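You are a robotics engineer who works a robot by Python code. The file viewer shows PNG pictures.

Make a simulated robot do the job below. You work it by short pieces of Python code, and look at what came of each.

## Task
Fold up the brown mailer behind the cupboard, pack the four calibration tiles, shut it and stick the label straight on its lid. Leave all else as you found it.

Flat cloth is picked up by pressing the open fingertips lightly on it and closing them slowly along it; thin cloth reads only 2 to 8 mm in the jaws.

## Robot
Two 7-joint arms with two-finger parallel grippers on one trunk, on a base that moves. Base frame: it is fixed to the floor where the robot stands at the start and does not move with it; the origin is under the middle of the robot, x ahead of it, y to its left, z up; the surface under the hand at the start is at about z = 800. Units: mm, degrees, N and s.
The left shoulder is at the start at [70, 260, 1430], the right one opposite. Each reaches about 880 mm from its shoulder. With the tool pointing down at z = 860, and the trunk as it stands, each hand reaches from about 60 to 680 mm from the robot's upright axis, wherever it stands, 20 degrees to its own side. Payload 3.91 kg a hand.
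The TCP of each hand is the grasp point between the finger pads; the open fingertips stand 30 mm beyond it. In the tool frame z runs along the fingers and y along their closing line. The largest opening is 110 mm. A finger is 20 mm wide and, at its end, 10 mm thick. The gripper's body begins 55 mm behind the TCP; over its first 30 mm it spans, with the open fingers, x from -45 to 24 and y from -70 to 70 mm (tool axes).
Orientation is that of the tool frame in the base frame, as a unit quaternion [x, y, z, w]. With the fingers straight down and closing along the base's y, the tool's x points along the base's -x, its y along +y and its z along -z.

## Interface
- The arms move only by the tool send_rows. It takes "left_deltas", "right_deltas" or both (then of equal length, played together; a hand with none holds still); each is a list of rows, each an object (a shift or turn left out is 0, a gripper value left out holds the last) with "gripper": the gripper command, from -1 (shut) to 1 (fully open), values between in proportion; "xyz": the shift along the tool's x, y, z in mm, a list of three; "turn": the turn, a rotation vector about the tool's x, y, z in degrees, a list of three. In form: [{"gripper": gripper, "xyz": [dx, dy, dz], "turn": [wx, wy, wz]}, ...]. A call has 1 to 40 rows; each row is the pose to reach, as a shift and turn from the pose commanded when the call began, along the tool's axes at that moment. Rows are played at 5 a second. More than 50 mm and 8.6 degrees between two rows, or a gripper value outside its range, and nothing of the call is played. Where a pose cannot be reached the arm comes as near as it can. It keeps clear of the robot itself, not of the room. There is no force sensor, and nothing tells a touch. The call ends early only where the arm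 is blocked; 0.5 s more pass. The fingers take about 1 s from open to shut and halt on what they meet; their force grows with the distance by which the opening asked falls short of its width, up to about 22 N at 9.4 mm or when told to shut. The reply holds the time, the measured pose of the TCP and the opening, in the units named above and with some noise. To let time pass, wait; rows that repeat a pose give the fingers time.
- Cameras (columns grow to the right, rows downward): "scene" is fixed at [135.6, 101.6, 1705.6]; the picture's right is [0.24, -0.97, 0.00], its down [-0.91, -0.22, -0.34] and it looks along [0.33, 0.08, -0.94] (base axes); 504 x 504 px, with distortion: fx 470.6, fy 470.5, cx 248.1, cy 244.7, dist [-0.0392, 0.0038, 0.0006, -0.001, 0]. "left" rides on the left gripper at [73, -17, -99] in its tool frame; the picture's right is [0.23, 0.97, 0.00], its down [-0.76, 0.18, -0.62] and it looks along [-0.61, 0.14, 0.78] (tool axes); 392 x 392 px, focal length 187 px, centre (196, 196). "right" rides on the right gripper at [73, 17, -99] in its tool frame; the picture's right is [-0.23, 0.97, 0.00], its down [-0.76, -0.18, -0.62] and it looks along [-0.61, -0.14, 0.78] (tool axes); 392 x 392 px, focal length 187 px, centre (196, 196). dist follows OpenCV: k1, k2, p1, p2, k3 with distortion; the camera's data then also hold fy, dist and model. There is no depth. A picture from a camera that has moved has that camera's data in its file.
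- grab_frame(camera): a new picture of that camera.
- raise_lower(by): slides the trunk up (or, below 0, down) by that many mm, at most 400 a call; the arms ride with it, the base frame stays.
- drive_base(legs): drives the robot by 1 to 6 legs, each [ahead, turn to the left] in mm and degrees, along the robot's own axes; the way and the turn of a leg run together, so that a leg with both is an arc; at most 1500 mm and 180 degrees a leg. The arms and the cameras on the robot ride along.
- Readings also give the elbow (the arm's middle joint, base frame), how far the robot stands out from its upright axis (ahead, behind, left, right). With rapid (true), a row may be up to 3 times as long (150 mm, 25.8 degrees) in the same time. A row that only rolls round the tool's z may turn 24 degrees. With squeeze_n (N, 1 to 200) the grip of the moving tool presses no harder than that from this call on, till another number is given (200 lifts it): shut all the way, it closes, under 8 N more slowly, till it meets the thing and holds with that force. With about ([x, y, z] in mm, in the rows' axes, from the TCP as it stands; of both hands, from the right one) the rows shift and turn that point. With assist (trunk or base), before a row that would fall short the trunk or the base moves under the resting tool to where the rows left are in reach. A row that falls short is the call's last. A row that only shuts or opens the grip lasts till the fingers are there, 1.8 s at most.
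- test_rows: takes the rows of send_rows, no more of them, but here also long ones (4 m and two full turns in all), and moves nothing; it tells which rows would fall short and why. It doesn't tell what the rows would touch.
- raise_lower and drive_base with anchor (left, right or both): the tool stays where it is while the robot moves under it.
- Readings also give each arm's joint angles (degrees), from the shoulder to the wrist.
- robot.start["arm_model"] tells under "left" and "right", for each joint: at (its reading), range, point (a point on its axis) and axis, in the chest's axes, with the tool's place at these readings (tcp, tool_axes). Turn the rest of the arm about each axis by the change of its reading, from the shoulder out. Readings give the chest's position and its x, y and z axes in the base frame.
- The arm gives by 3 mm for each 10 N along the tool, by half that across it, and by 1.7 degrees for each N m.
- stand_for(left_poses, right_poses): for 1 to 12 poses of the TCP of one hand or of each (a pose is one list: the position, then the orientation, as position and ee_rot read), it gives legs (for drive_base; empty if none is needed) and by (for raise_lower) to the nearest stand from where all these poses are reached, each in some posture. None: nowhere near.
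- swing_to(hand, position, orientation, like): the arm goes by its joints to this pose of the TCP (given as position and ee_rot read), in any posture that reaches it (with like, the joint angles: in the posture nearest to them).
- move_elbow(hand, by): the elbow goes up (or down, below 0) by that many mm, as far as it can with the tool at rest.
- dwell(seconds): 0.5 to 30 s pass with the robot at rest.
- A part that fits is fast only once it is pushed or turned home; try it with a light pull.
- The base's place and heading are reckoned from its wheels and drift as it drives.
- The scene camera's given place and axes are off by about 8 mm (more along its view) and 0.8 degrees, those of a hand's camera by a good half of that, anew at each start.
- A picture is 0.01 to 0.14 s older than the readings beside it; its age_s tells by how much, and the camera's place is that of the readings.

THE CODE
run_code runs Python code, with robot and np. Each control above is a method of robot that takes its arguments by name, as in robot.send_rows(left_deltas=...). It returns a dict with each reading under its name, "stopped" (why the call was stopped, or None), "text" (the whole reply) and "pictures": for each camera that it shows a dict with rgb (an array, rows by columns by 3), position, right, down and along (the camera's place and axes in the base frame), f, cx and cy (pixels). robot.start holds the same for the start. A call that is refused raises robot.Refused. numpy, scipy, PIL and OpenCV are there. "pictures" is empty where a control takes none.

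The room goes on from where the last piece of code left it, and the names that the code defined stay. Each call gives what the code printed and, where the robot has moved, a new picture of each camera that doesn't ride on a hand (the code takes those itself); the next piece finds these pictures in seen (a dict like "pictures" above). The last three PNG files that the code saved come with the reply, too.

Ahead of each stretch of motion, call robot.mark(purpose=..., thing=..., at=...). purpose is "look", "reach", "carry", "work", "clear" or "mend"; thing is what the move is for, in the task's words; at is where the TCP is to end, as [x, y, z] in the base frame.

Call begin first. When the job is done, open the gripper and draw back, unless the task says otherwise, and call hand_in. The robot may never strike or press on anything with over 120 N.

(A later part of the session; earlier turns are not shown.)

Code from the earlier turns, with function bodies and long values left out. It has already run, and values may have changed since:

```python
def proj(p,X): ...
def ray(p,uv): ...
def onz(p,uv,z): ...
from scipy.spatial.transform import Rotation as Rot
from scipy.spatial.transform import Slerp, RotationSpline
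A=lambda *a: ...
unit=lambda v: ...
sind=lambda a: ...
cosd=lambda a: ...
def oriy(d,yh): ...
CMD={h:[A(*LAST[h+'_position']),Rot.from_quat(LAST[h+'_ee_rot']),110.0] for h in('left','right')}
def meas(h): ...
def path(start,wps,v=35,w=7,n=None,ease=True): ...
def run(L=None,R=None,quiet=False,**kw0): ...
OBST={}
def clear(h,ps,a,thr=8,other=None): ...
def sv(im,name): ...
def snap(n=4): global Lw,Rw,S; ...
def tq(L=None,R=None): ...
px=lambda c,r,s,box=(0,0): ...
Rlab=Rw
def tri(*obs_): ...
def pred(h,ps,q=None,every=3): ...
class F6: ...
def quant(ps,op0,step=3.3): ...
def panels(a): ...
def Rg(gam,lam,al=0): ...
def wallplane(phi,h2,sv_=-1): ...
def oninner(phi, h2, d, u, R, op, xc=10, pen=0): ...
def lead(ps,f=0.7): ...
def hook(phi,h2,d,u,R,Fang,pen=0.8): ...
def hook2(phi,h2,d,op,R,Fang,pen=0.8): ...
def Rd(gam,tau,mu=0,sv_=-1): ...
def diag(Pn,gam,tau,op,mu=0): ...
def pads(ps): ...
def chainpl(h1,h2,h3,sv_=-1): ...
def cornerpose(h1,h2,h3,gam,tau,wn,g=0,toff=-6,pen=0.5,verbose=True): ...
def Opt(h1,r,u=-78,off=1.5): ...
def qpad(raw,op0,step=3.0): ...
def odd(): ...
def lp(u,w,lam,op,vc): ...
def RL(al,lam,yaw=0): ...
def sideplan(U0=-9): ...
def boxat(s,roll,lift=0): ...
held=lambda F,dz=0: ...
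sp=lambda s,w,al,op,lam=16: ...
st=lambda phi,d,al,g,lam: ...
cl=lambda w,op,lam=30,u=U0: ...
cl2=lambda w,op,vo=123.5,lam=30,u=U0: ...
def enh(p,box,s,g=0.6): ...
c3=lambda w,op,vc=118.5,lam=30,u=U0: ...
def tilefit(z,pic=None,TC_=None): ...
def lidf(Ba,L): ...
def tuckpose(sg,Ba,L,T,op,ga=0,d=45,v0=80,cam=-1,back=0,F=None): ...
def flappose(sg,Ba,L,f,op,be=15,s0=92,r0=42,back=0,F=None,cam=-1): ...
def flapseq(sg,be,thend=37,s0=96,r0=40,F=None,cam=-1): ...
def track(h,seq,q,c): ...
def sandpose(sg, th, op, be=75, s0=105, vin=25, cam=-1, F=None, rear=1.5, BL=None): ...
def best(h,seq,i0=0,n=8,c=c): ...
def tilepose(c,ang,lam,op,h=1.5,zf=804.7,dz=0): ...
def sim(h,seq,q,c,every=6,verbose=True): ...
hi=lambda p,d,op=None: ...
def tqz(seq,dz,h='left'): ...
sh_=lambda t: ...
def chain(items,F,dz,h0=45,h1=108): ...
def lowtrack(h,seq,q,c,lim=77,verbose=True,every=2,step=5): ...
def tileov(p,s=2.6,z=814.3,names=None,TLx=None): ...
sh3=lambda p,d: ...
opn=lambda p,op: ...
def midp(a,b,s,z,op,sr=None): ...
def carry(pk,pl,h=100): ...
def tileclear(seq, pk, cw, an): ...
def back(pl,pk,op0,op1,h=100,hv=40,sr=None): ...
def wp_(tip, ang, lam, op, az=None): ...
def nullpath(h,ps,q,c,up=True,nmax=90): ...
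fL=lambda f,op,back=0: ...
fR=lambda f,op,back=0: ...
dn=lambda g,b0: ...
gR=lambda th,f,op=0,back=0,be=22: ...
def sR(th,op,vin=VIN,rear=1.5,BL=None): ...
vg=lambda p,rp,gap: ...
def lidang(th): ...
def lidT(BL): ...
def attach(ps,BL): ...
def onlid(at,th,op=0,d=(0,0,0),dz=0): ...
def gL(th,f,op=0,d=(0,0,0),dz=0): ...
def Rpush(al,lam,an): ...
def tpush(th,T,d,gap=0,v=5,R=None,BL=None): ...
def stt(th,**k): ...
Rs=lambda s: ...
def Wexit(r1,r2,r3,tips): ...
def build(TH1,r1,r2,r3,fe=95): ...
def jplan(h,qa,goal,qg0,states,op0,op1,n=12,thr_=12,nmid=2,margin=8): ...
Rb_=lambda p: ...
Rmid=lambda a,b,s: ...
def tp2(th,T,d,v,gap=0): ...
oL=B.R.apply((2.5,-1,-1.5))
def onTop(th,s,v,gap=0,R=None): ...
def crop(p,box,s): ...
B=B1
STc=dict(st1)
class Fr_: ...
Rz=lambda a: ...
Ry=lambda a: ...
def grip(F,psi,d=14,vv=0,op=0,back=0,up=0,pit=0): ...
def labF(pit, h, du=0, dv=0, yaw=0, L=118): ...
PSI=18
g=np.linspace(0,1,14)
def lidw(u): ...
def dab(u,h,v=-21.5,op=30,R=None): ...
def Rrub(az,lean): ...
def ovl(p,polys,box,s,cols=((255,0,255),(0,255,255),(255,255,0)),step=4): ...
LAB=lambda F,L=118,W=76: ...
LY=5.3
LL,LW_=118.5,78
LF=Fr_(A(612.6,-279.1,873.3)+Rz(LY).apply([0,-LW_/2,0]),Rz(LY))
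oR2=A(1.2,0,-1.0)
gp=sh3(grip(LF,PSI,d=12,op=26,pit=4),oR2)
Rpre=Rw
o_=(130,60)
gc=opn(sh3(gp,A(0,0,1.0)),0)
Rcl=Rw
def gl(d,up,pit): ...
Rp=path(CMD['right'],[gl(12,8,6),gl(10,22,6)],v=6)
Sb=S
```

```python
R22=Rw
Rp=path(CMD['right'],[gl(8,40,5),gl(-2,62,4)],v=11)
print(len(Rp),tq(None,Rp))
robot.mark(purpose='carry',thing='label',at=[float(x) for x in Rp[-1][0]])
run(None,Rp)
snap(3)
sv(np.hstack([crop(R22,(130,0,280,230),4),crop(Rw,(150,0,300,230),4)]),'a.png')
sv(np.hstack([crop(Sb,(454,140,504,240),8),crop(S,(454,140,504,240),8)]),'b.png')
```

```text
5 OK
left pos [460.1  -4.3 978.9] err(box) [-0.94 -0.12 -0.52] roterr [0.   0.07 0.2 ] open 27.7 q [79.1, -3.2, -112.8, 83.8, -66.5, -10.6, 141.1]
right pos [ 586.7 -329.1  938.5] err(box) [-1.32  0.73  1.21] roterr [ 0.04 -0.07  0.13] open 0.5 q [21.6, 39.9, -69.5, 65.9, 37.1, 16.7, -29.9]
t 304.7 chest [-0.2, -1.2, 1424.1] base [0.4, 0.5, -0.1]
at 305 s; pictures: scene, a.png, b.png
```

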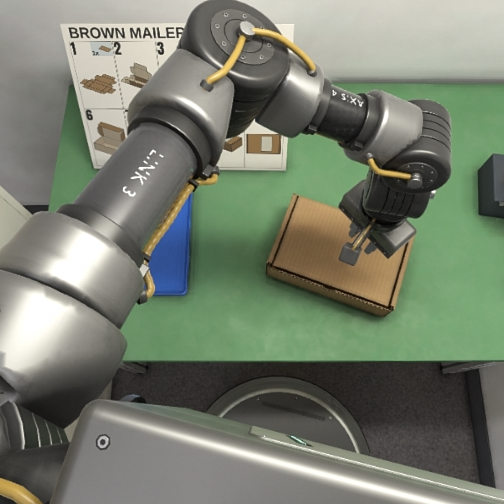

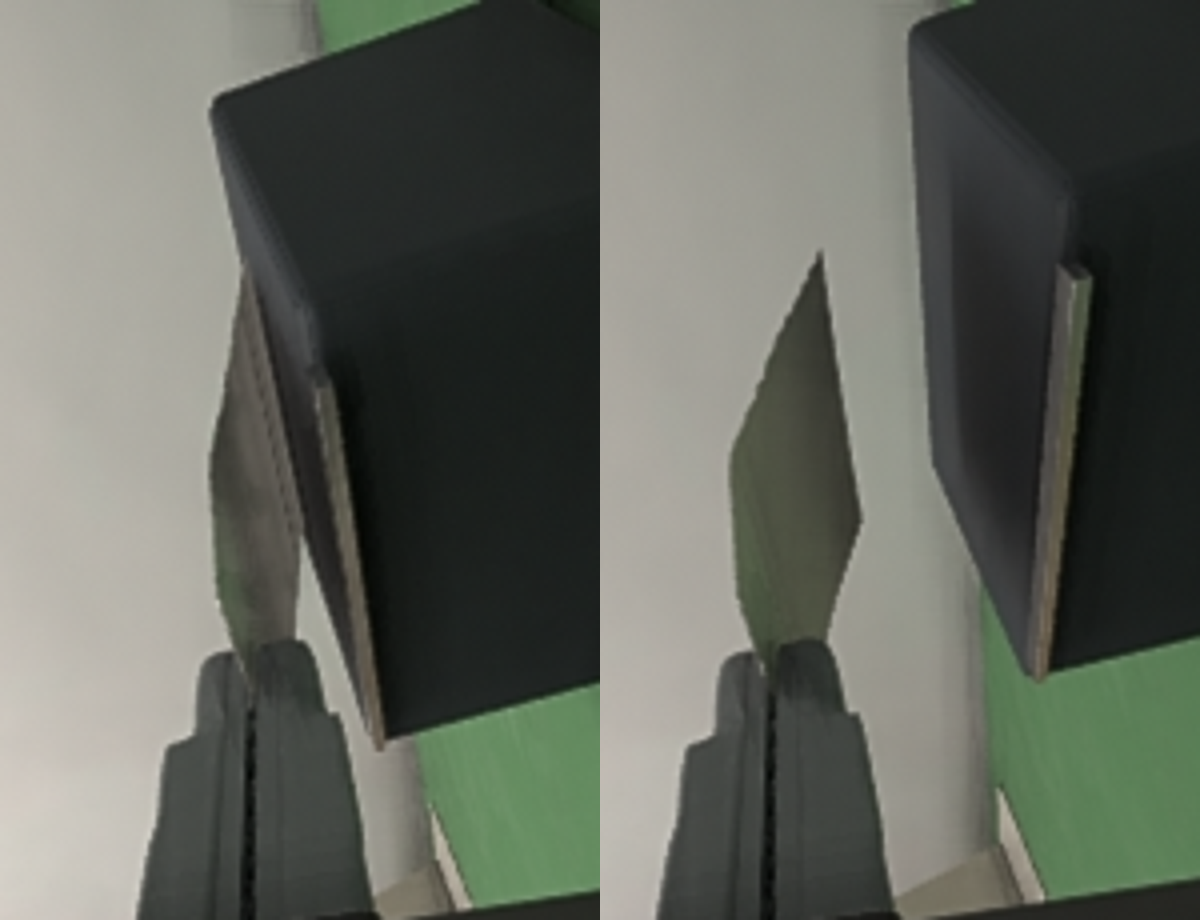

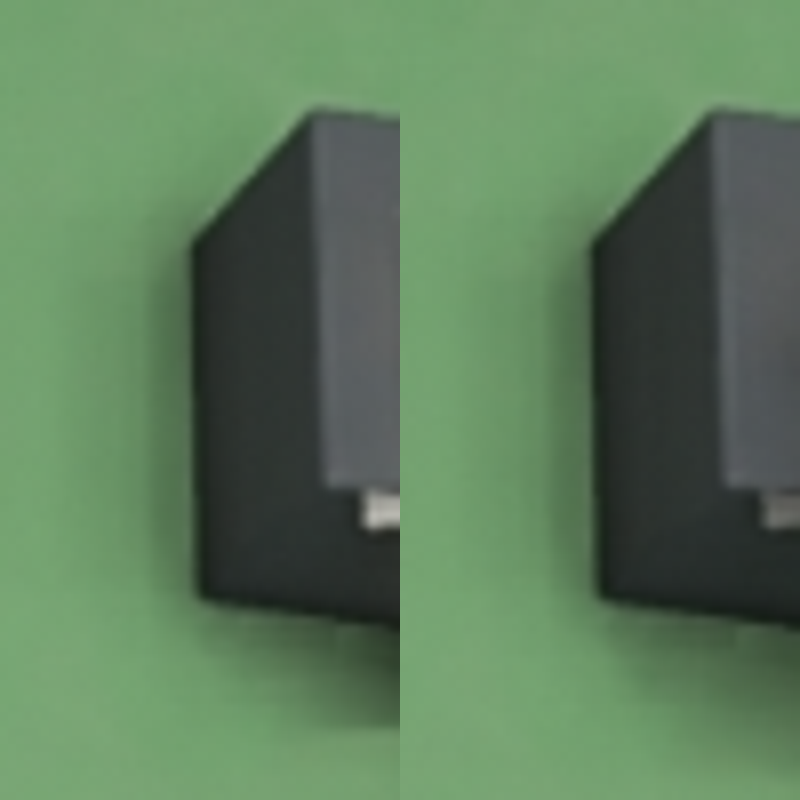

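```python
from scipy.optimize import least_squares
Rg0=oriy(A(cosd(PSI),sind(PSI),0),A(0,0,-1))   # tool axes in the label's root frame
def rootF(T,d,vv,yaw):
    R=T[1]*Rg0.inv()*Rz(yaw); tip=T[0]+T[1].apply([0,0,30]); return Fr_(tip-R.apply([d,vv,0]),R)
def shape(z,T):
    d,vv,yaw,s1,a0,a1=z; F=rootF(T,d,vv,yaw)
    p0=A(0,0,0); pd=A(d,0,0); p1=pd+(s1-d)*A(cosd(a0),0,-sind(a0)); p2=p1+(LL-s1)*A(cosd(a1),0,-sind(a1))
    h=A(0,LW_/2,0); return F.w(np.array([p0+h,pd+h,p1+h,p2+h,p2-h,p1-h,pd-h,p0-h]))
T=meas('right'); o_=(150,0)
obs=[(4,px(221,250,4,o_)),(3,px(260,520,4,o_)),(5,px(130,458,4,o_)),(7,px(137,597,4,o_))]
def f(z):
    P=shape(z,T); return np.r_[np.concatenate([proj(Rw,P[i][None])[0]-uv for i,uv in obs]),(z[0]-13)*0.3,(z[1]-2)*0.3,z[2]*0.5]
so=least_squares(f,[13,2,0,40,0,15]); print(so.x.round(1),so.fun.round(1)); ZL=so.x
P=shape(ZL,T); print(P.round(1))
sv(ovl(Rw,[P],(150,40,260,200),6),'a.png')
```

```text
[14.3 -2.8  0.8 37.6 -0.4 17.3] [-0.4 -0.5  0.5  0.4 -0.  -0.   0.1 -0.1  0.4 -1.4  0.4]
[[ 595.5 -277.2  937.6]
 [ 609.7 -275.7  936.6]
 [ 632.8 -273.2  935.2]
 [ 707.8 -265.   905.9]
 [ 716.2 -342.5  905.8]
 [ 641.2 -350.7  935. ]
 [ 618.1 -353.2  936.5]
 [ 603.9 -354.7  937.5]]
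at 305 s; pictures: a.png
```

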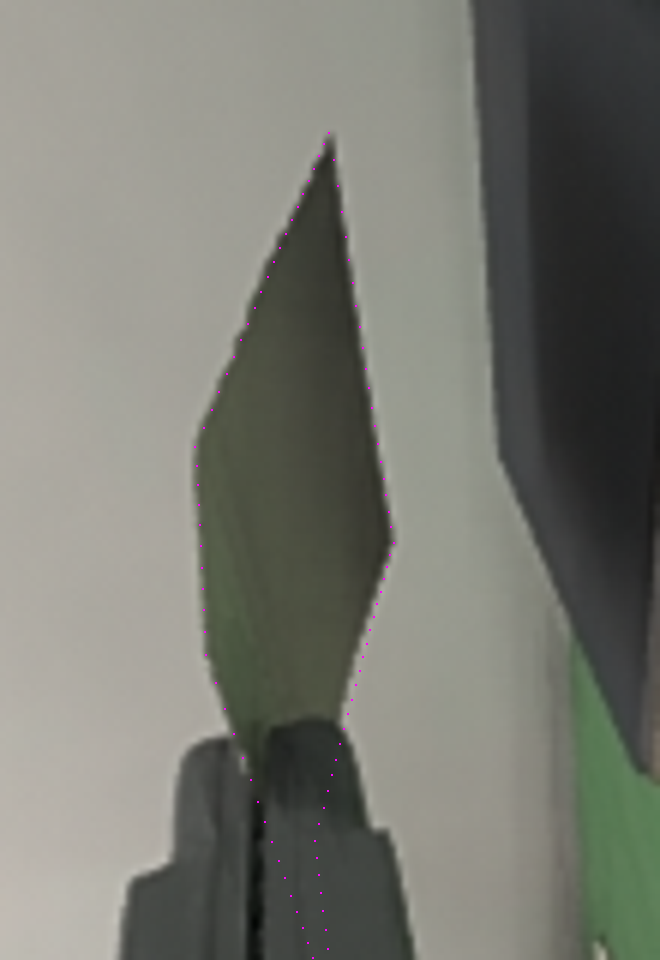

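```python
ZL=so.x.copy(); ZL[1]=0; ZL[2]=0.3
UF,VC=59.7,-21.5
def hold(pit,a1w,h,z=None,du=0,dv=0,dyaw=0):
    # tool pose so that the far edge is at (UF,VC,lid+h); pit root pitch, a1w world slope of the far part
    d,vv,yaw,s1,a0,a1=ZL if z is None else z
    Rb=B.R*Rz(dyaw); far=B.w(A(UF+du,VC+dv,lidw(UF)+h))
    kink=far-Rb.apply((LL-s1)*A(cosd(a1w),0,-sind(a1w)))
    R=Rb*Ry(pit); tip=kink-R.apply(A(s1-d,0,0))+R.apply([0,vv,0])
    Rt=R*Rz(-yaw)*Rg0
    return sh3([tip-Rt.apply([0,0,30]),Rt,0.],oR3)
oR3=A(1.0,-0.8,-1.0)
hv=hold(5,22,16)
r0=CMD['right']; mid=[(r0[0]+hv[0])/2+A(0,0,4),Slerp([0,1],Rot.concatenate([r0[1],hv[1]]))(0.5),0.]
Rp=path(r0,[mid,hv],v=28)
print(len(Rp),tq(None,Rp),hv[0].round(1)); pred('right',Rp)
print([clear('right',b,STc,12,CMD['left']) for b in Rp[-5:]])
for pit in (12,20,28,32):
    p_=hold(pit,-2.3,0.3); tipb_=B.b(p_[0]-oR3+p_[1].apply([0,0,30])); 
    low=min((B.b(p_[0]-oR3+p_[1].apply([x,10,30]))[2]-lidw(B.b(p_[0]+p_[1].apply([x,10,30]))[0])) for x in(-10,10))
    print(pit,tipb_.round(1),'lower tip over lid',round(low,1),tq(None,[hv,p_]),clear('right',p_,STc,6,dab(20,0,op=28)),clear('left',dab(20,1,op=28),STc,0,p_))
```

```text
16 OK [398.2  -6.  928.4]
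   0 [ 21.  39. -70.  68.  38.  14. -32.] [ 190. -479. 1137.] 0.0
   3 [ 17.  37. -72.  77.  42.   6. -40.] [ 174. -467. 1122.] 0.0
   6 [ 13.  32. -73.  84.  49.  -1. -50.] [ 154. -434. 1097.] 0.0
   9 [  9.  23. -75.  87.  55.  -4. -61.] [ 131. -381. 1069.] 0.0
   12 [  4.  13. -76.  84.  61.  -3. -69.] [ 105. -318. 1051.] 0.0
   15 [  1.   5. -76.  79.  64.   0. -73.] [  83. -266. 1045.] 0.0
  min cupboard gap 776 max err 0.0
[['body/F -3', 'body/Fr -3', 'body/L 3', 'body/T 5', 'body/Lr 9', 'body/Or -5', 'body/Ir 1'], ['f+/other 21', 'f-/other 13', 'body/F 4', 'body/Fr 5', 'body/L 10', 'body/T 12', 'body/Or 5', 'body/Ir 8'], ['f+/other 20', 'f-/other 10', 'k-/other 24'], ['f+/other 22', 'f-/other 12'], ['f-/other 18']]
12 [-44.  -21.5  76.9] lower tip over lid -4.4 OK ['f+/F -1', 'f+/L -2', 'f+/T 4', 'f-/L 6', 'k+/F -7', 'k+/L -2', 'k+/T -2'] []
20 [-43.1 -21.5  80.1] lower tip over lid -1.3 OK ['f+/L 2', 'k+/F 0', 'k+/L 5', 'k+/T 5'] []
28 [-41.7 -21.5  83. ] lower tip over lid 1.9 OK ['f+/L 4', 'body/other 17'] ['cam/other 16']
32 [-40.9 -21.5  84.5] lower tip over lid 3.4 OK ['f+/L 5', 'body/other 12'] ['cam/other 12']
at 305 s; pictures: scene
```

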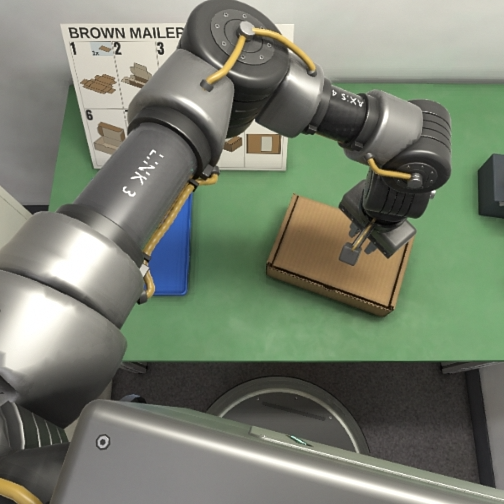

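```python
sl=Slerp([0,1],Rot.concatenate([r0[1],hv[1]]))
m1=[hv[0]+B.R.apply([62,-225,10]),sl(0.45),0.]; m2=[hv[0]+B.R.apply([6,-110,6]),sl(0.85),0.]
Rp=path(r0,[m1,m2,hv],v=30)
hov=dab(22,75,op=28); Lp=path(CMD['left'],[hov],n=8); Lp=Lp+[hov]*(len(Rp)-8)
print(len(Rp),tq(Lp,Rp))
bad=[(i,clear('right',b,STc,12,a)) for i,(a,b) in enumerate(zip(Lp,Rp))]; print([b for b in bad if b[1]])
print([round(shape(ZL,(b[0],b[1]))[:,2].min()) for b in Rp])
```

```text
17 OK
[]
[905, 905, 905, 905, 905, 905, 905, 904, 904, 902, 901, 900, 898, 897, 896, 894, 893]
at 305 s; pictures: scene
```

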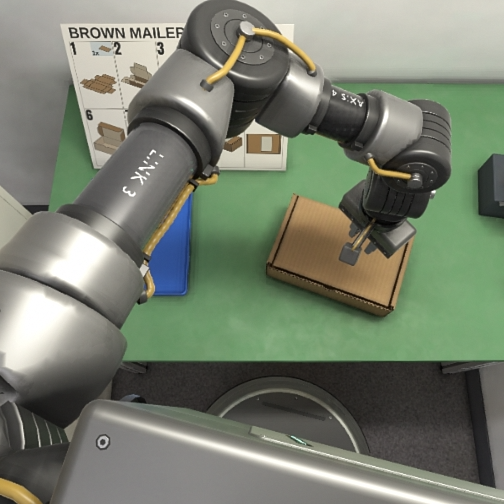

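```python
hv=hold(5,22,21)
m1=[hv[0]+B.R.apply([62,-225,6]),sl(0.45),0.]; m2=[hv[0]+B.R.apply([6,-110,4]),sl(0.85),0.]
Rp=path(r0,[m1,m2,hv],v=30); Lp=Lp[:8]+[hov]*(len(Rp)-8)
print(len(Rp),tq(Lp,Rp),[b for b in [(i,clear('right',b,STc,12,a)) for i,(a,b) in enumerate(zip(Lp,Rp))] if b[1]])
robot.mark(purpose='carry',thing='label',at=[float(x) for x in hv[0]])
run(Lp,Rp)
snap(4); T=meas('right'); P=shape(ZL,T)
sv(ovl(S,[P],(260,180,440,340),6),'s.png')
sv(ovl(Lw,[P],(0,0,392,260),3),'l.png')
sv(ovl(Rw,[P],(150,20,330,200),5),'r.png')
```

```text
17 OK []
left pos [486.4  -6.4 982.2] err(box) [-1.57  0.75  1.69] roterr [0.   0.07 0.2 ] open 27.7 q [80.2, -4.4, -113.9, 77.8, -65.0, -6.9, 136.8]
right pos [397.7  -4.5 933.2] err(box) [-0.7   1.44 -0.18] roterr [ 0.3  -0.07  0.07] open 0.5 q [1.5, 5.7, -78.0, 80.3, 65.5, -1.0, -73.5]
t 308.6 chest [0.1, -0.9, 1424.0] base [0.4, 0.5, -0.1]
at 309 s; pictures: scene, s.png, l.png, r.png
```

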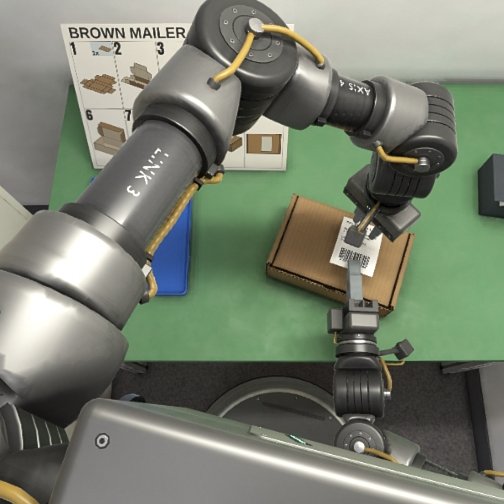

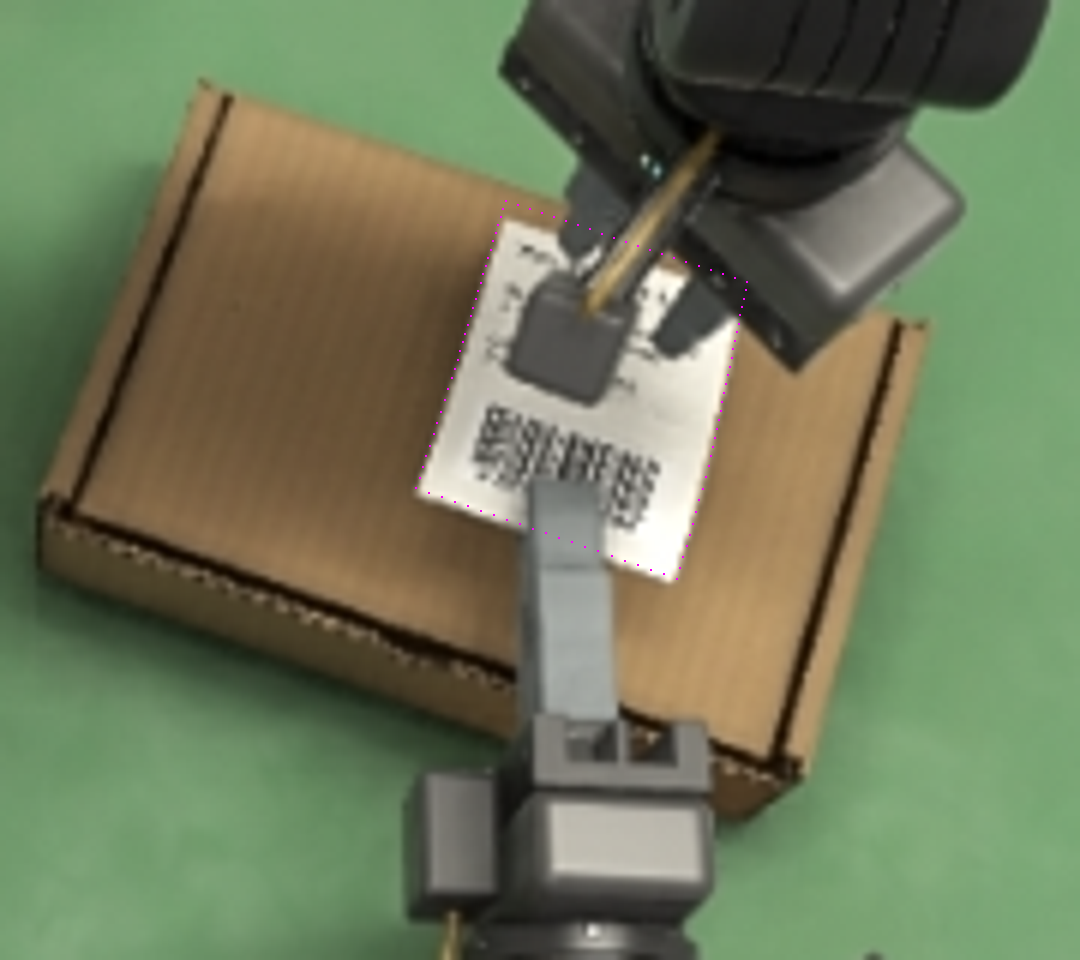

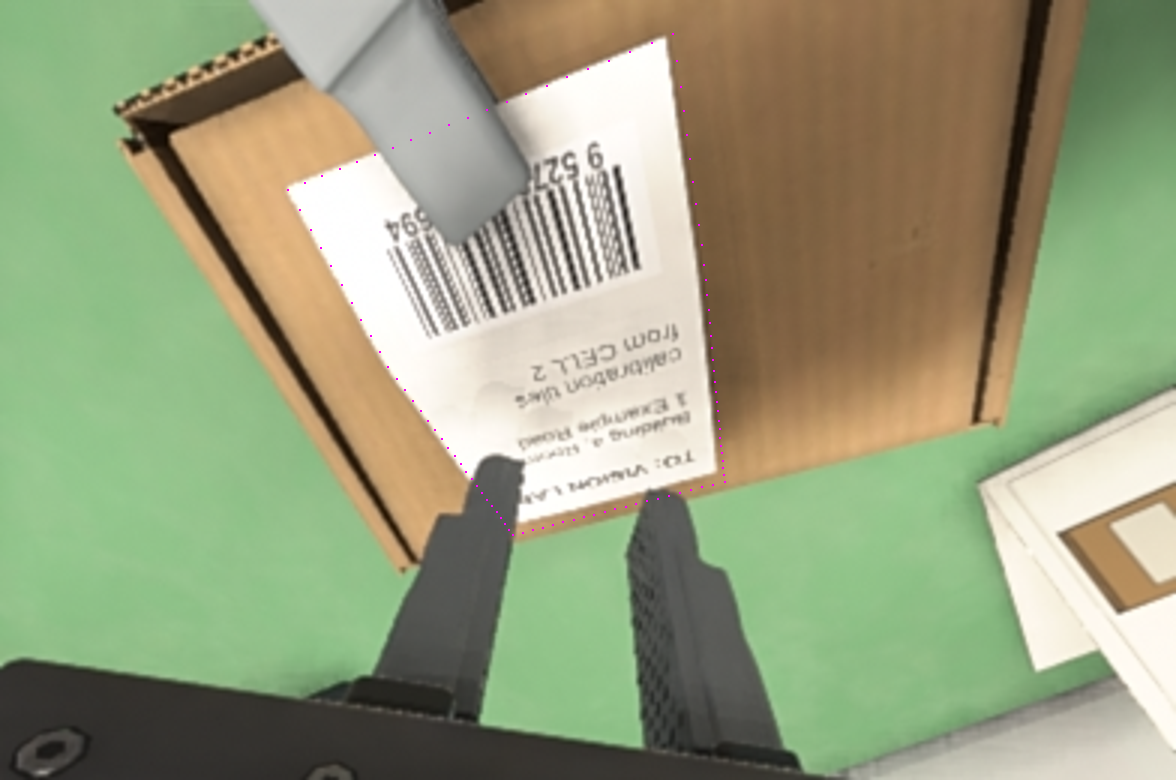

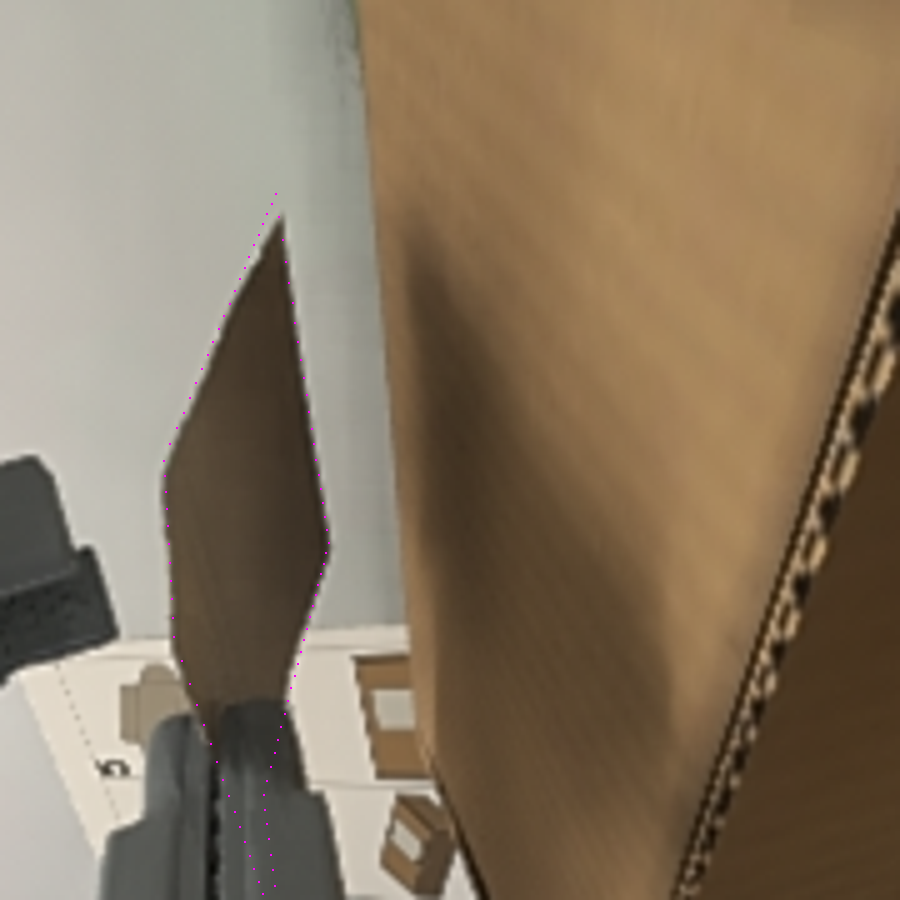

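```python
Lh,Sh,Rh,Th=Lw,S,Rw,T
pk=[(Lw,px(170,135,3),None,A(-74.8,-111.5,lidw(-74.8))),(Lw,px(421,563,3),None,A(76.5,-111.5,75.7)),(Lw,px(972,424,3),None,A(76.5,111.5,75.7))]
for nm,uv in (('fr',(170,135)),('br',(421,563)),('bl',(972,424)),('left',(1030,0)),('front',(300,78)),('front2',(480,5))):
    X=onz(Lw,px(*uv,3),877); u=B.b(X)[0]; X=onz(Lw,px(*uv,3),803.5+lidw(u)); print(nm,B.b(X).round(1))
for nm,uv in (('fl',(72,505)),('bl',(232,97)),('br',(893,322)),('fr',(770,755))):
    X=onz(S,px(*uv,6,(260,180)),877); u=B.b(X)[0]; X=onz(S,px(*uv,6,(260,180)),803.5+lidw(u)); print('S',nm,B.b(X).round(1))
def shape3(z,T):
    d,vv,yaw,s1,a0,a1,a2,L,W,roll=z; F=rootF(T,d,vv,yaw); F=Fr_(F.o,F.R*Rot.from_euler('x',roll,degrees=True))
    e=lambda a:A(cosd(a),0,-sind(a))
    pd=A(d,0,0); p0=pd-d*e(a0); p1=pd+(s1-d)*e(a0); p2=p1+(L-s1)/2*e(a1); p3=p2+(L-s1)/2*e(a2)
    h=A(0,W/2,0); return F.w(np.array([p0+h,p1+h,p2+h,p3+h,p3-h,p2-h,p1-h,p0-h]))
def resid(P,obs):
    r=[]
    for p,uv,i in obs:
        d=unit(ray(p,uv)); wt=0.5 if p['rgb'].shape[0]>400 else 1
        if isinstance(i,tuple):
            n=unit(np.cross(d,P[i[1]]-P[i[0]])); r.append(wt*n@(P[i[0]]-p['position']))
        else:
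            e=P[i]-p['position']; e=e-d*(e@d); r+=[wt*e@p['right'],wt*e@p['down']]
    return np.array(r)
so_=(260,180); ro_=(150,20)
obs=[(Lw,px(666,37,3),0),(Lw,px(286,188,3),7),(Lw,px(716,471,3),3),(Lw,px(522,521,3),(3,4)),(Lw,px(470,478,3),(4,5)),(Lw,px(712,380,3),(1,2)),
     (S,px(417,492,6,so_),0),(S,px(675,582,6,so_),7),(S,px(503,220,6,so_),3),
     (Rw,px(283,216,5,ro_),4),(Rw,px(329,548,5,ro_),3),(Rw,px(163,475,5,ro_),6),(Rw,px(174,645,5,ro_),7),(Rw,px(228,315,5,ro_),(5,6))]
so=least_squares(lambda z:np.r_[resid(shape3(z,T),obs),z[9]*0.3],[14,0,0,38,0,15,19,116,77,0]); print(so.x.round(1),so.fun.round(1)); Z3=so.x
P=shape3(Z3,T); Pb=np.array([B.b(x) for x in P]); print(Pb.round(1))
print('yaw vs box',np.degrees(np.arctan2(*(Pb[3]+Pb[4]-Pb[0]-Pb[7])[[1,0]])).round(2),'centre v',Pb[:,1].mean().round(1))
sv(ovl(Lw,[P,B.w(np.array([[-74.8,-111.5,lidw(-74.8)],[76.5,-111.5,75.7],[76.5,111.5,75.7],[-74.8,111.5,lidw(-74.8)]]))],(20,0,370,210),4),'l.png')
sv(enh(Lw,(80,0,260,190),6) if False else crop(Lw,(80,0,260,190),6),'a.png')
```

```text
fr [ -73.7 -108.4   69.7]
br [  74.4 -109.1   75.7]
bl [ 74.4 109.   75.7]
left [-35.7 109.5  71.2]
front [-73.6 -67.9  69.7]
front2 [-72.6 -18.1  69.7]
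S fl [-73.  113.7  69.7]
S bl [ 74.  111.3  75.7]
S br [  72.2 -108.9   75.6]
S fr [ -74.3 -109.1   69.6]
[ 14.7   0.4   0.2  35.2  -0.3  16.   19.7 114.1  76.2   0. ] [-0.2 -0.3  0.5 -0.5  0.6 -0.2  0.3  0.7  0.7  0.3 -0.2 -0.1 -0.4  0.3 -0.6 -0.7 -1.2  0.5  0.5  0.2 -0.   0.2 -0.2  0.4  0. ]
[[-52.8  17.  128.7]
 [-17.8  17.  125.8]
 [ 19.1  17.  111.8]
 [ 54.9  17.1  95.3]
 [ 54.8 -59.1  94.9]
 [ 19.  -59.2 111.4]
 [-17.8 -59.2 125.5]
 [-52.9 -59.2 128.3]]
yaw vs box 0.04 centre v -21.1
at 309 s; pictures: l.png, a.png
```

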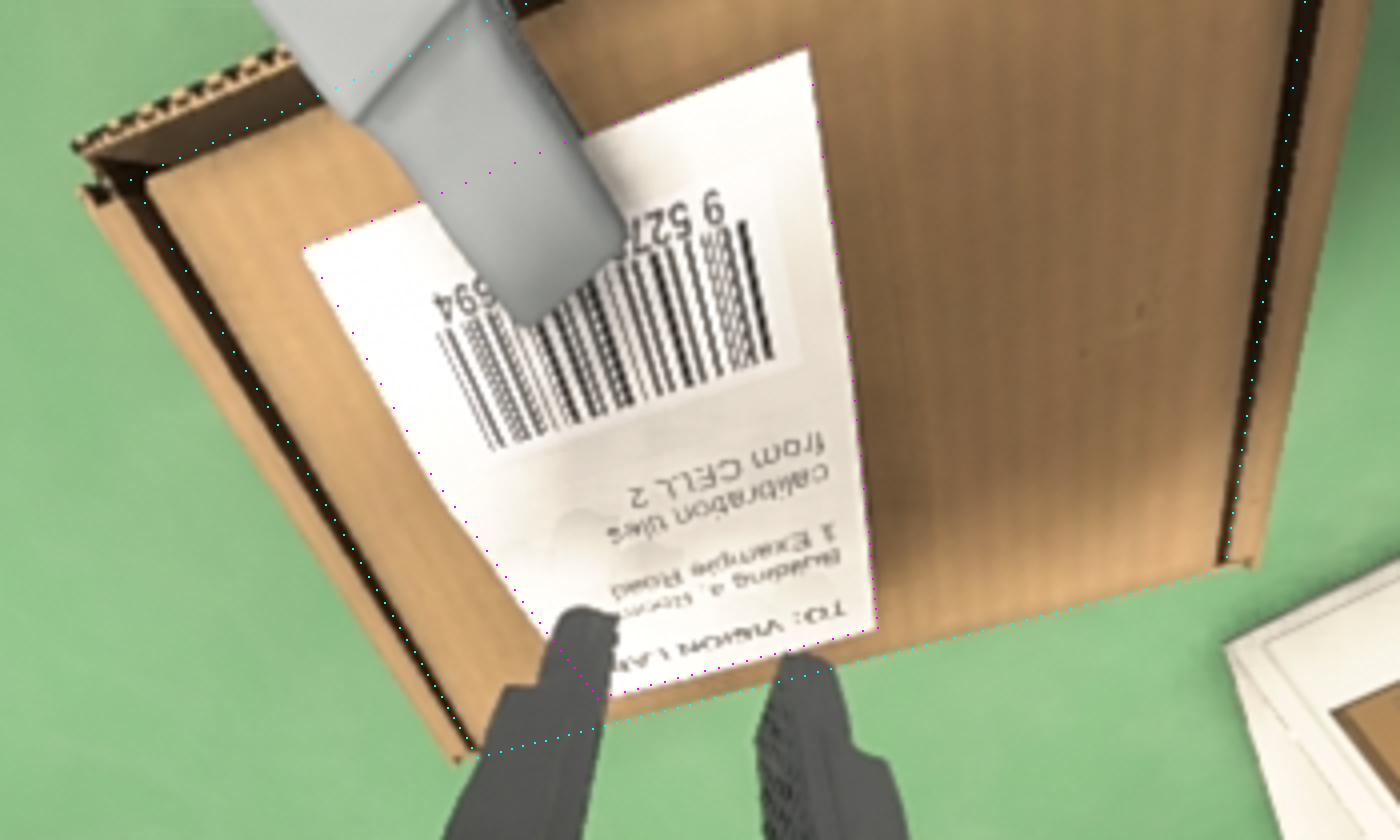

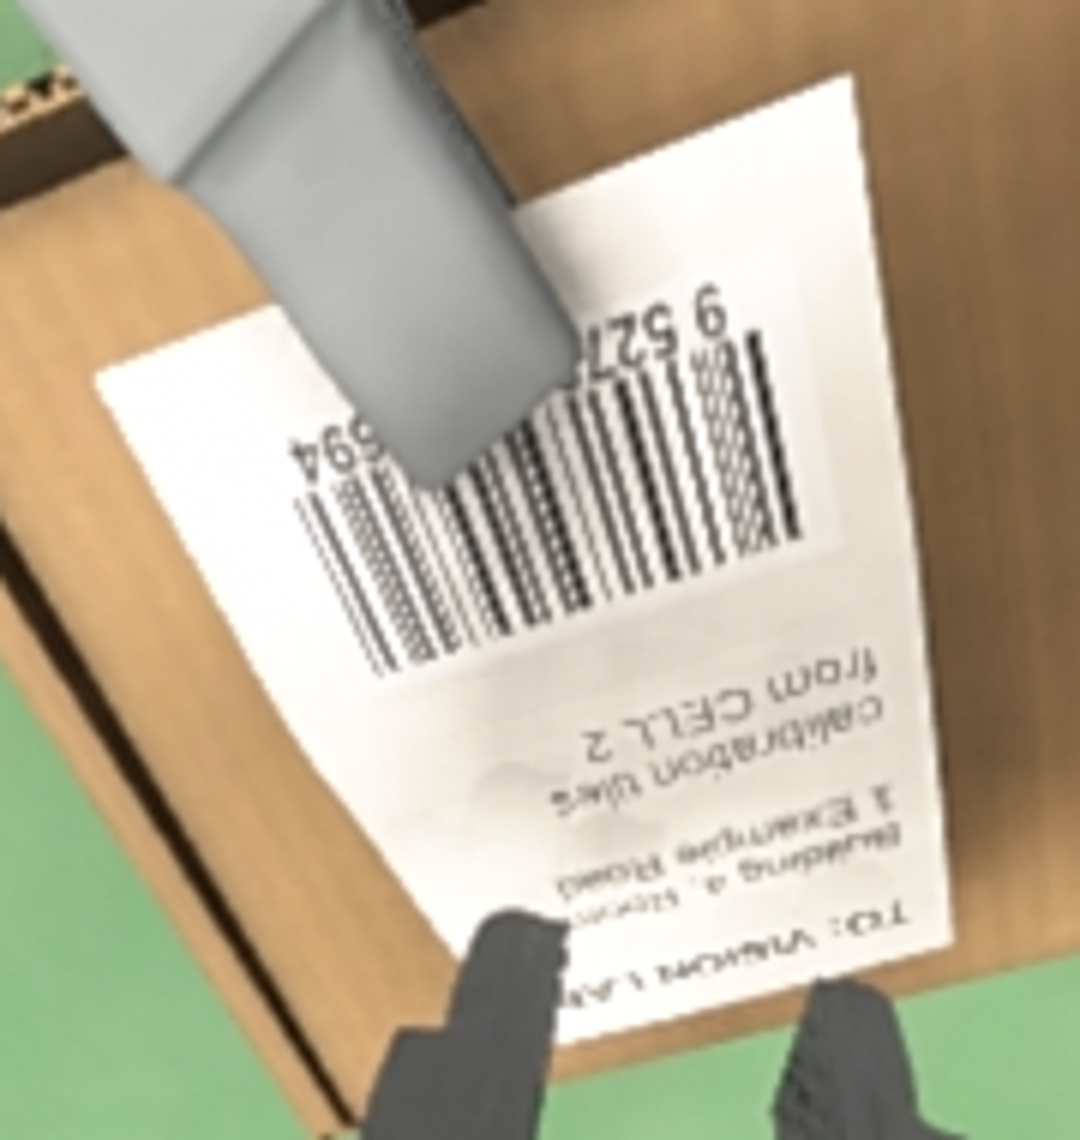

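```python
Z3f=Z3.copy(); d3,vv3,yaw3=Z3[:3]; SEG=114.2/3
UF=57.5; VC=-21.3
errR=T[0]-CMD['right'][0]; rotR=CMD['right'][1].inv()*T[1]
def hold3(pit,am,af,h,du=0,dv=0,dyaw=0,op=0):
    Rb=B.R*Rz(dyaw); e=lambda a:A(cosd(a),0,-sind(a)); far=B.w(A(UF+du,VC+dv,lidw(UF)+h))
    kink=far-Rb.apply(SEG*(e(am)+e(af))); R=Rb*Ry(pit); tip=kink-R.apply(A(SEG-d3,0,0))+R.apply([0,vv3,0])
    Rt=R*Rz(-yaw3)*Rg0
    return [tip-Rt.apply([0,0,30])+A(0.6,-1.3,-0.8),Rt*rotR.inv(),float(op)]
wp=[hold3(9,24,28,3),hold3(14,20,16,0.3),hold3(21,9.5,0,0.3)]
for w in wp: print(B.b(w[0]+w[1].apply([0,0,30])).round(1),clear('right',w,STc,8,dab(38,0,op=28)))
print('now',B.b(T[0]+T[1].apply([0,0,30])).round(1),np.degrees(rotR.as_rotvec()).round(2))
Rp=path(CMD['right'],wp,v=7,w=2.5); Lp=path(CMD['left'],[dab(38,22,op=28)],n=len(Rp))
print(len(Rp),tq(Lp,Rp)); print([b for b in [(i,clear('right',b,STc,4,a)) for i,(a,b) in enumerate(zip(Lp,Rp))] if b[1]])
pred('right',Rp,every=4)
```

```text
[-33.2 -22.2 114.1] []
[-36.8 -22.2 103.5] []
[-39.2 -22.2  89. ] []
now [-38.2 -20.7 127.3] [ 0.15 -0.09  0.26]
8 OK
[]
   0 [  2.   6. -77.  80.  64.  -2. -73.] [  88. -269. 1045.] 0.0
   4 [  1.   7. -75.  84.  60. -11. -73.] [  84. -275. 1045.] 0.0
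   7 [  1.   7. -73.  86.  57. -17. -73.] [  83. -278. 1045.] 0.0
  min cupboard gap 781 max err 0.0
at 309 s; pictures: scene
```

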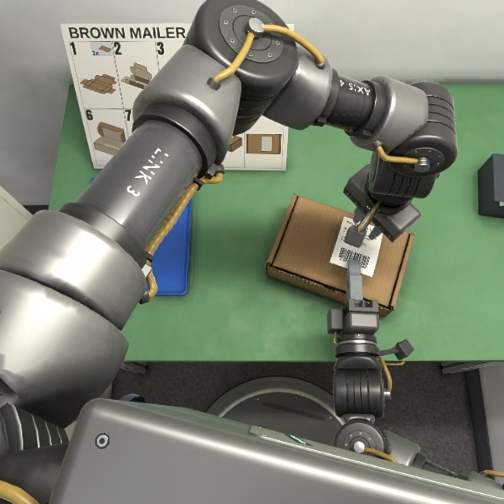

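```python
robot.mark(purpose='carry',thing='label',at=[float(x) for x in Rp[-1][0]])
run(Lp,Rp)
snap(4); T=meas('right')
def flatlab(u0=0.4,v0=-21.3,yaw=0):
    P=np.array([[-57.1,38.1],[57.1,38.1],[57.1,-38.1],[-57.1,-38.1]]); P=P@np.array([[cosd(yaw),sind(yaw)],[-sind(yaw),cosd(yaw)]])+[u0,v0]
    return B.w(np.c_[P,lidw(P[:,0])])
z=Z3f.copy(); z[3]=38; z[4]=0; z[5]=9.5-21; z[6]=-21; P=shape3(z,T)
sv(ovl(S,[P],(260,180,440,340),6),'s.png')
sv(ovl(Lw,[P,flatlab()],(0,0,392,260),3),'l.png')
sv(ovl(Rw,[P],(150,20,330,200),5),'r.png')
```

```text
left pos [502.9  -7.1 929.1] err(box) [-1.1   1.91  0.95] roterr [0.03 0.19 0.09] open 27.7 q [74.4, -7.2, -117.2, 65.1, -60.2, -5.9, 128.6]
right pos [397.8  -4.1 903.9] err(box) [-0.77  1.84  1.06] roterr [ 0.32 -0.03  0.  ] open 0.5 q [1.1, 7.2, -74.6, 86.4, 58.4, -17.3, -72.3]
t 310.6 chest [0.2, -0.9, 1424.0] base [0.4, 0.5, -0.1]
at 311 s; pictures: scene, s.png, l.png, r.png
```

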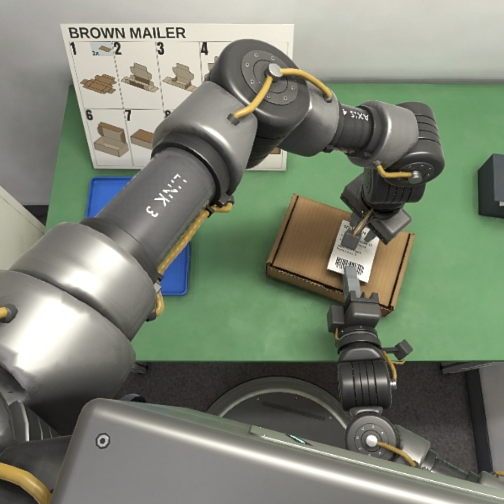

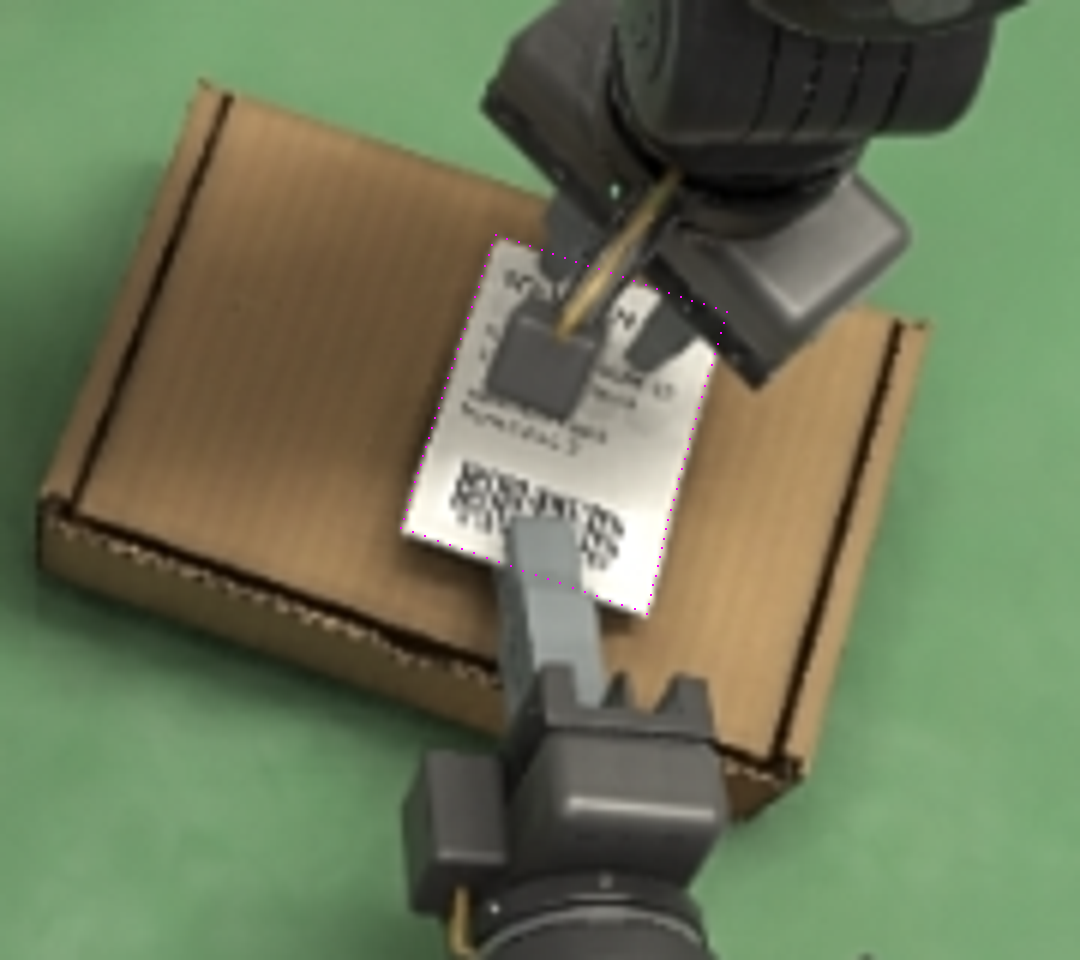

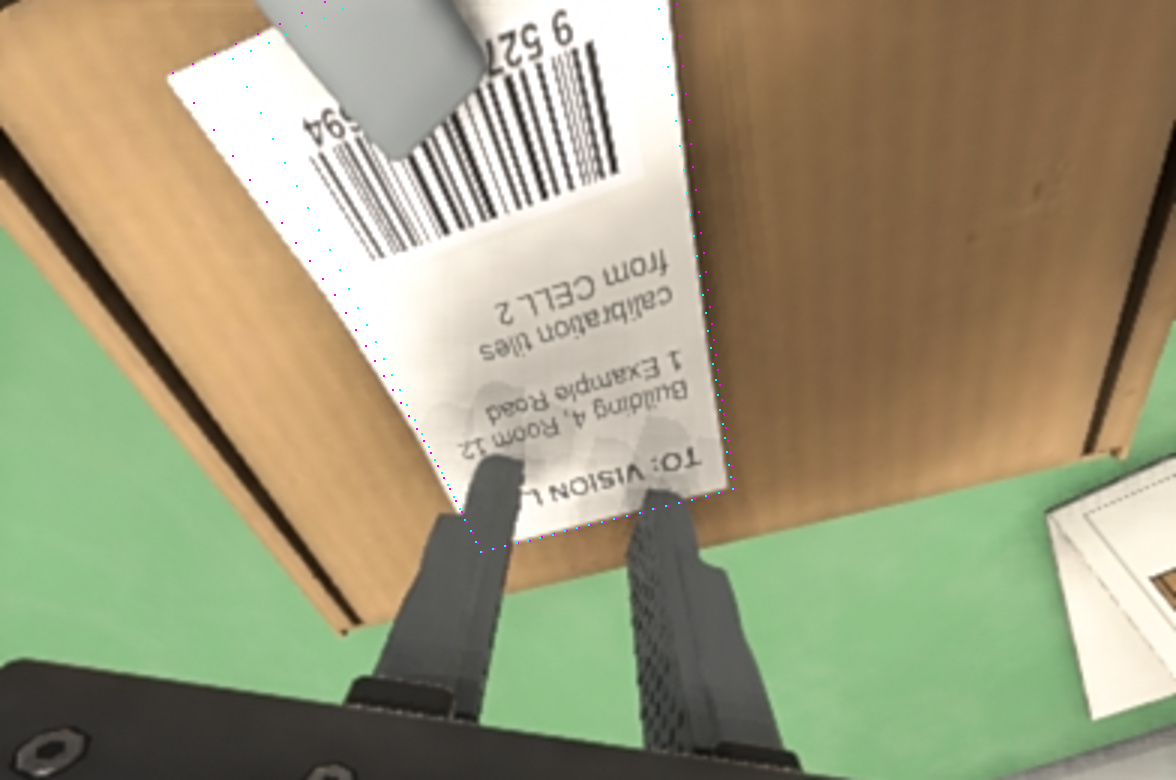

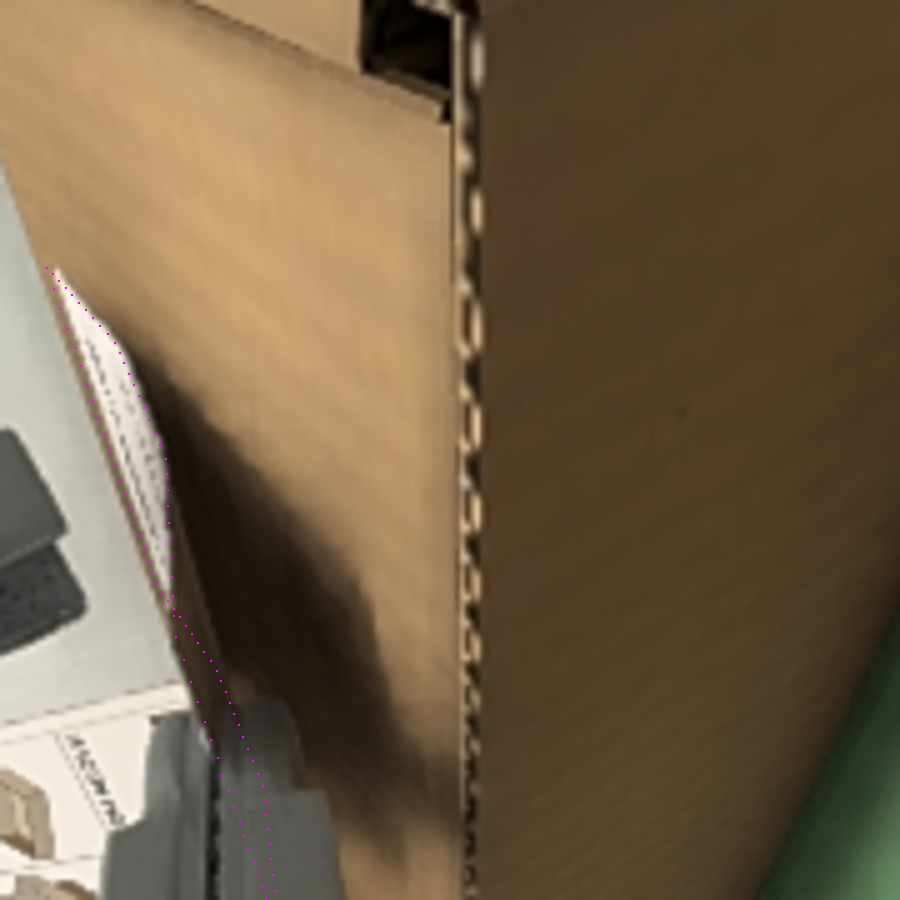

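```python
p1=dab(38,-4.5,op=28)
Lp=[dab(38,12,op=28),dab(38,4,op=28),dab(38,-1,op=28),p1,p1,p1]
print(tq(Lp,None))
robot.mark(purpose='work',thing='label',at=[float(x) for x in p1[0]])
run(Lp,None)
Tl=meas('left'); tb=B.b(Tl[0]+Tl[1].apply([0,0,30])); print('tip',tb.round(1),'lid',round(lidw(tb[0]),1),'err',(Tl[0]-CMD['left'][0]+oL).round(1))
snap(4)
sv(ovl(S,[flatlab()],(260,180,440,340),6),'s.png')
sv(ovl(Lw,[flatlab()],(0,0,392,260),3),'l.png')
sv(ovl(Rw,[flatlab()],(120,20,300,200),5),'r.png')
```

```text
OK
left pos [500.2  -9.3 906.4] err(box) [-3.53 -0.58  4.75] roterr [-0.2   0.23  0.09] open 28.0 q [71.8, -8.3, -118.2, 60.6, -58.4, -5.7, 126.0]
right pos [398.1  -4.  904. ] err(box) [-0.48  1.98  1.16] roterr [ 0.37 -0.14  0.11] open 0.5 q [1.2, 7.2, -74.5, 86.2, 58.3, -17.2, -72.1]
t 311.8 chest [-0.1, -0.3, 1424.8] base [0.4, 0.5, -0.1]
tip [ 36.8 -23.2  72.9] lid 74.1 err [-1.2 -1.5  3.3]
at 312 s; pictures: scene, s.png, l.png, r.png
```

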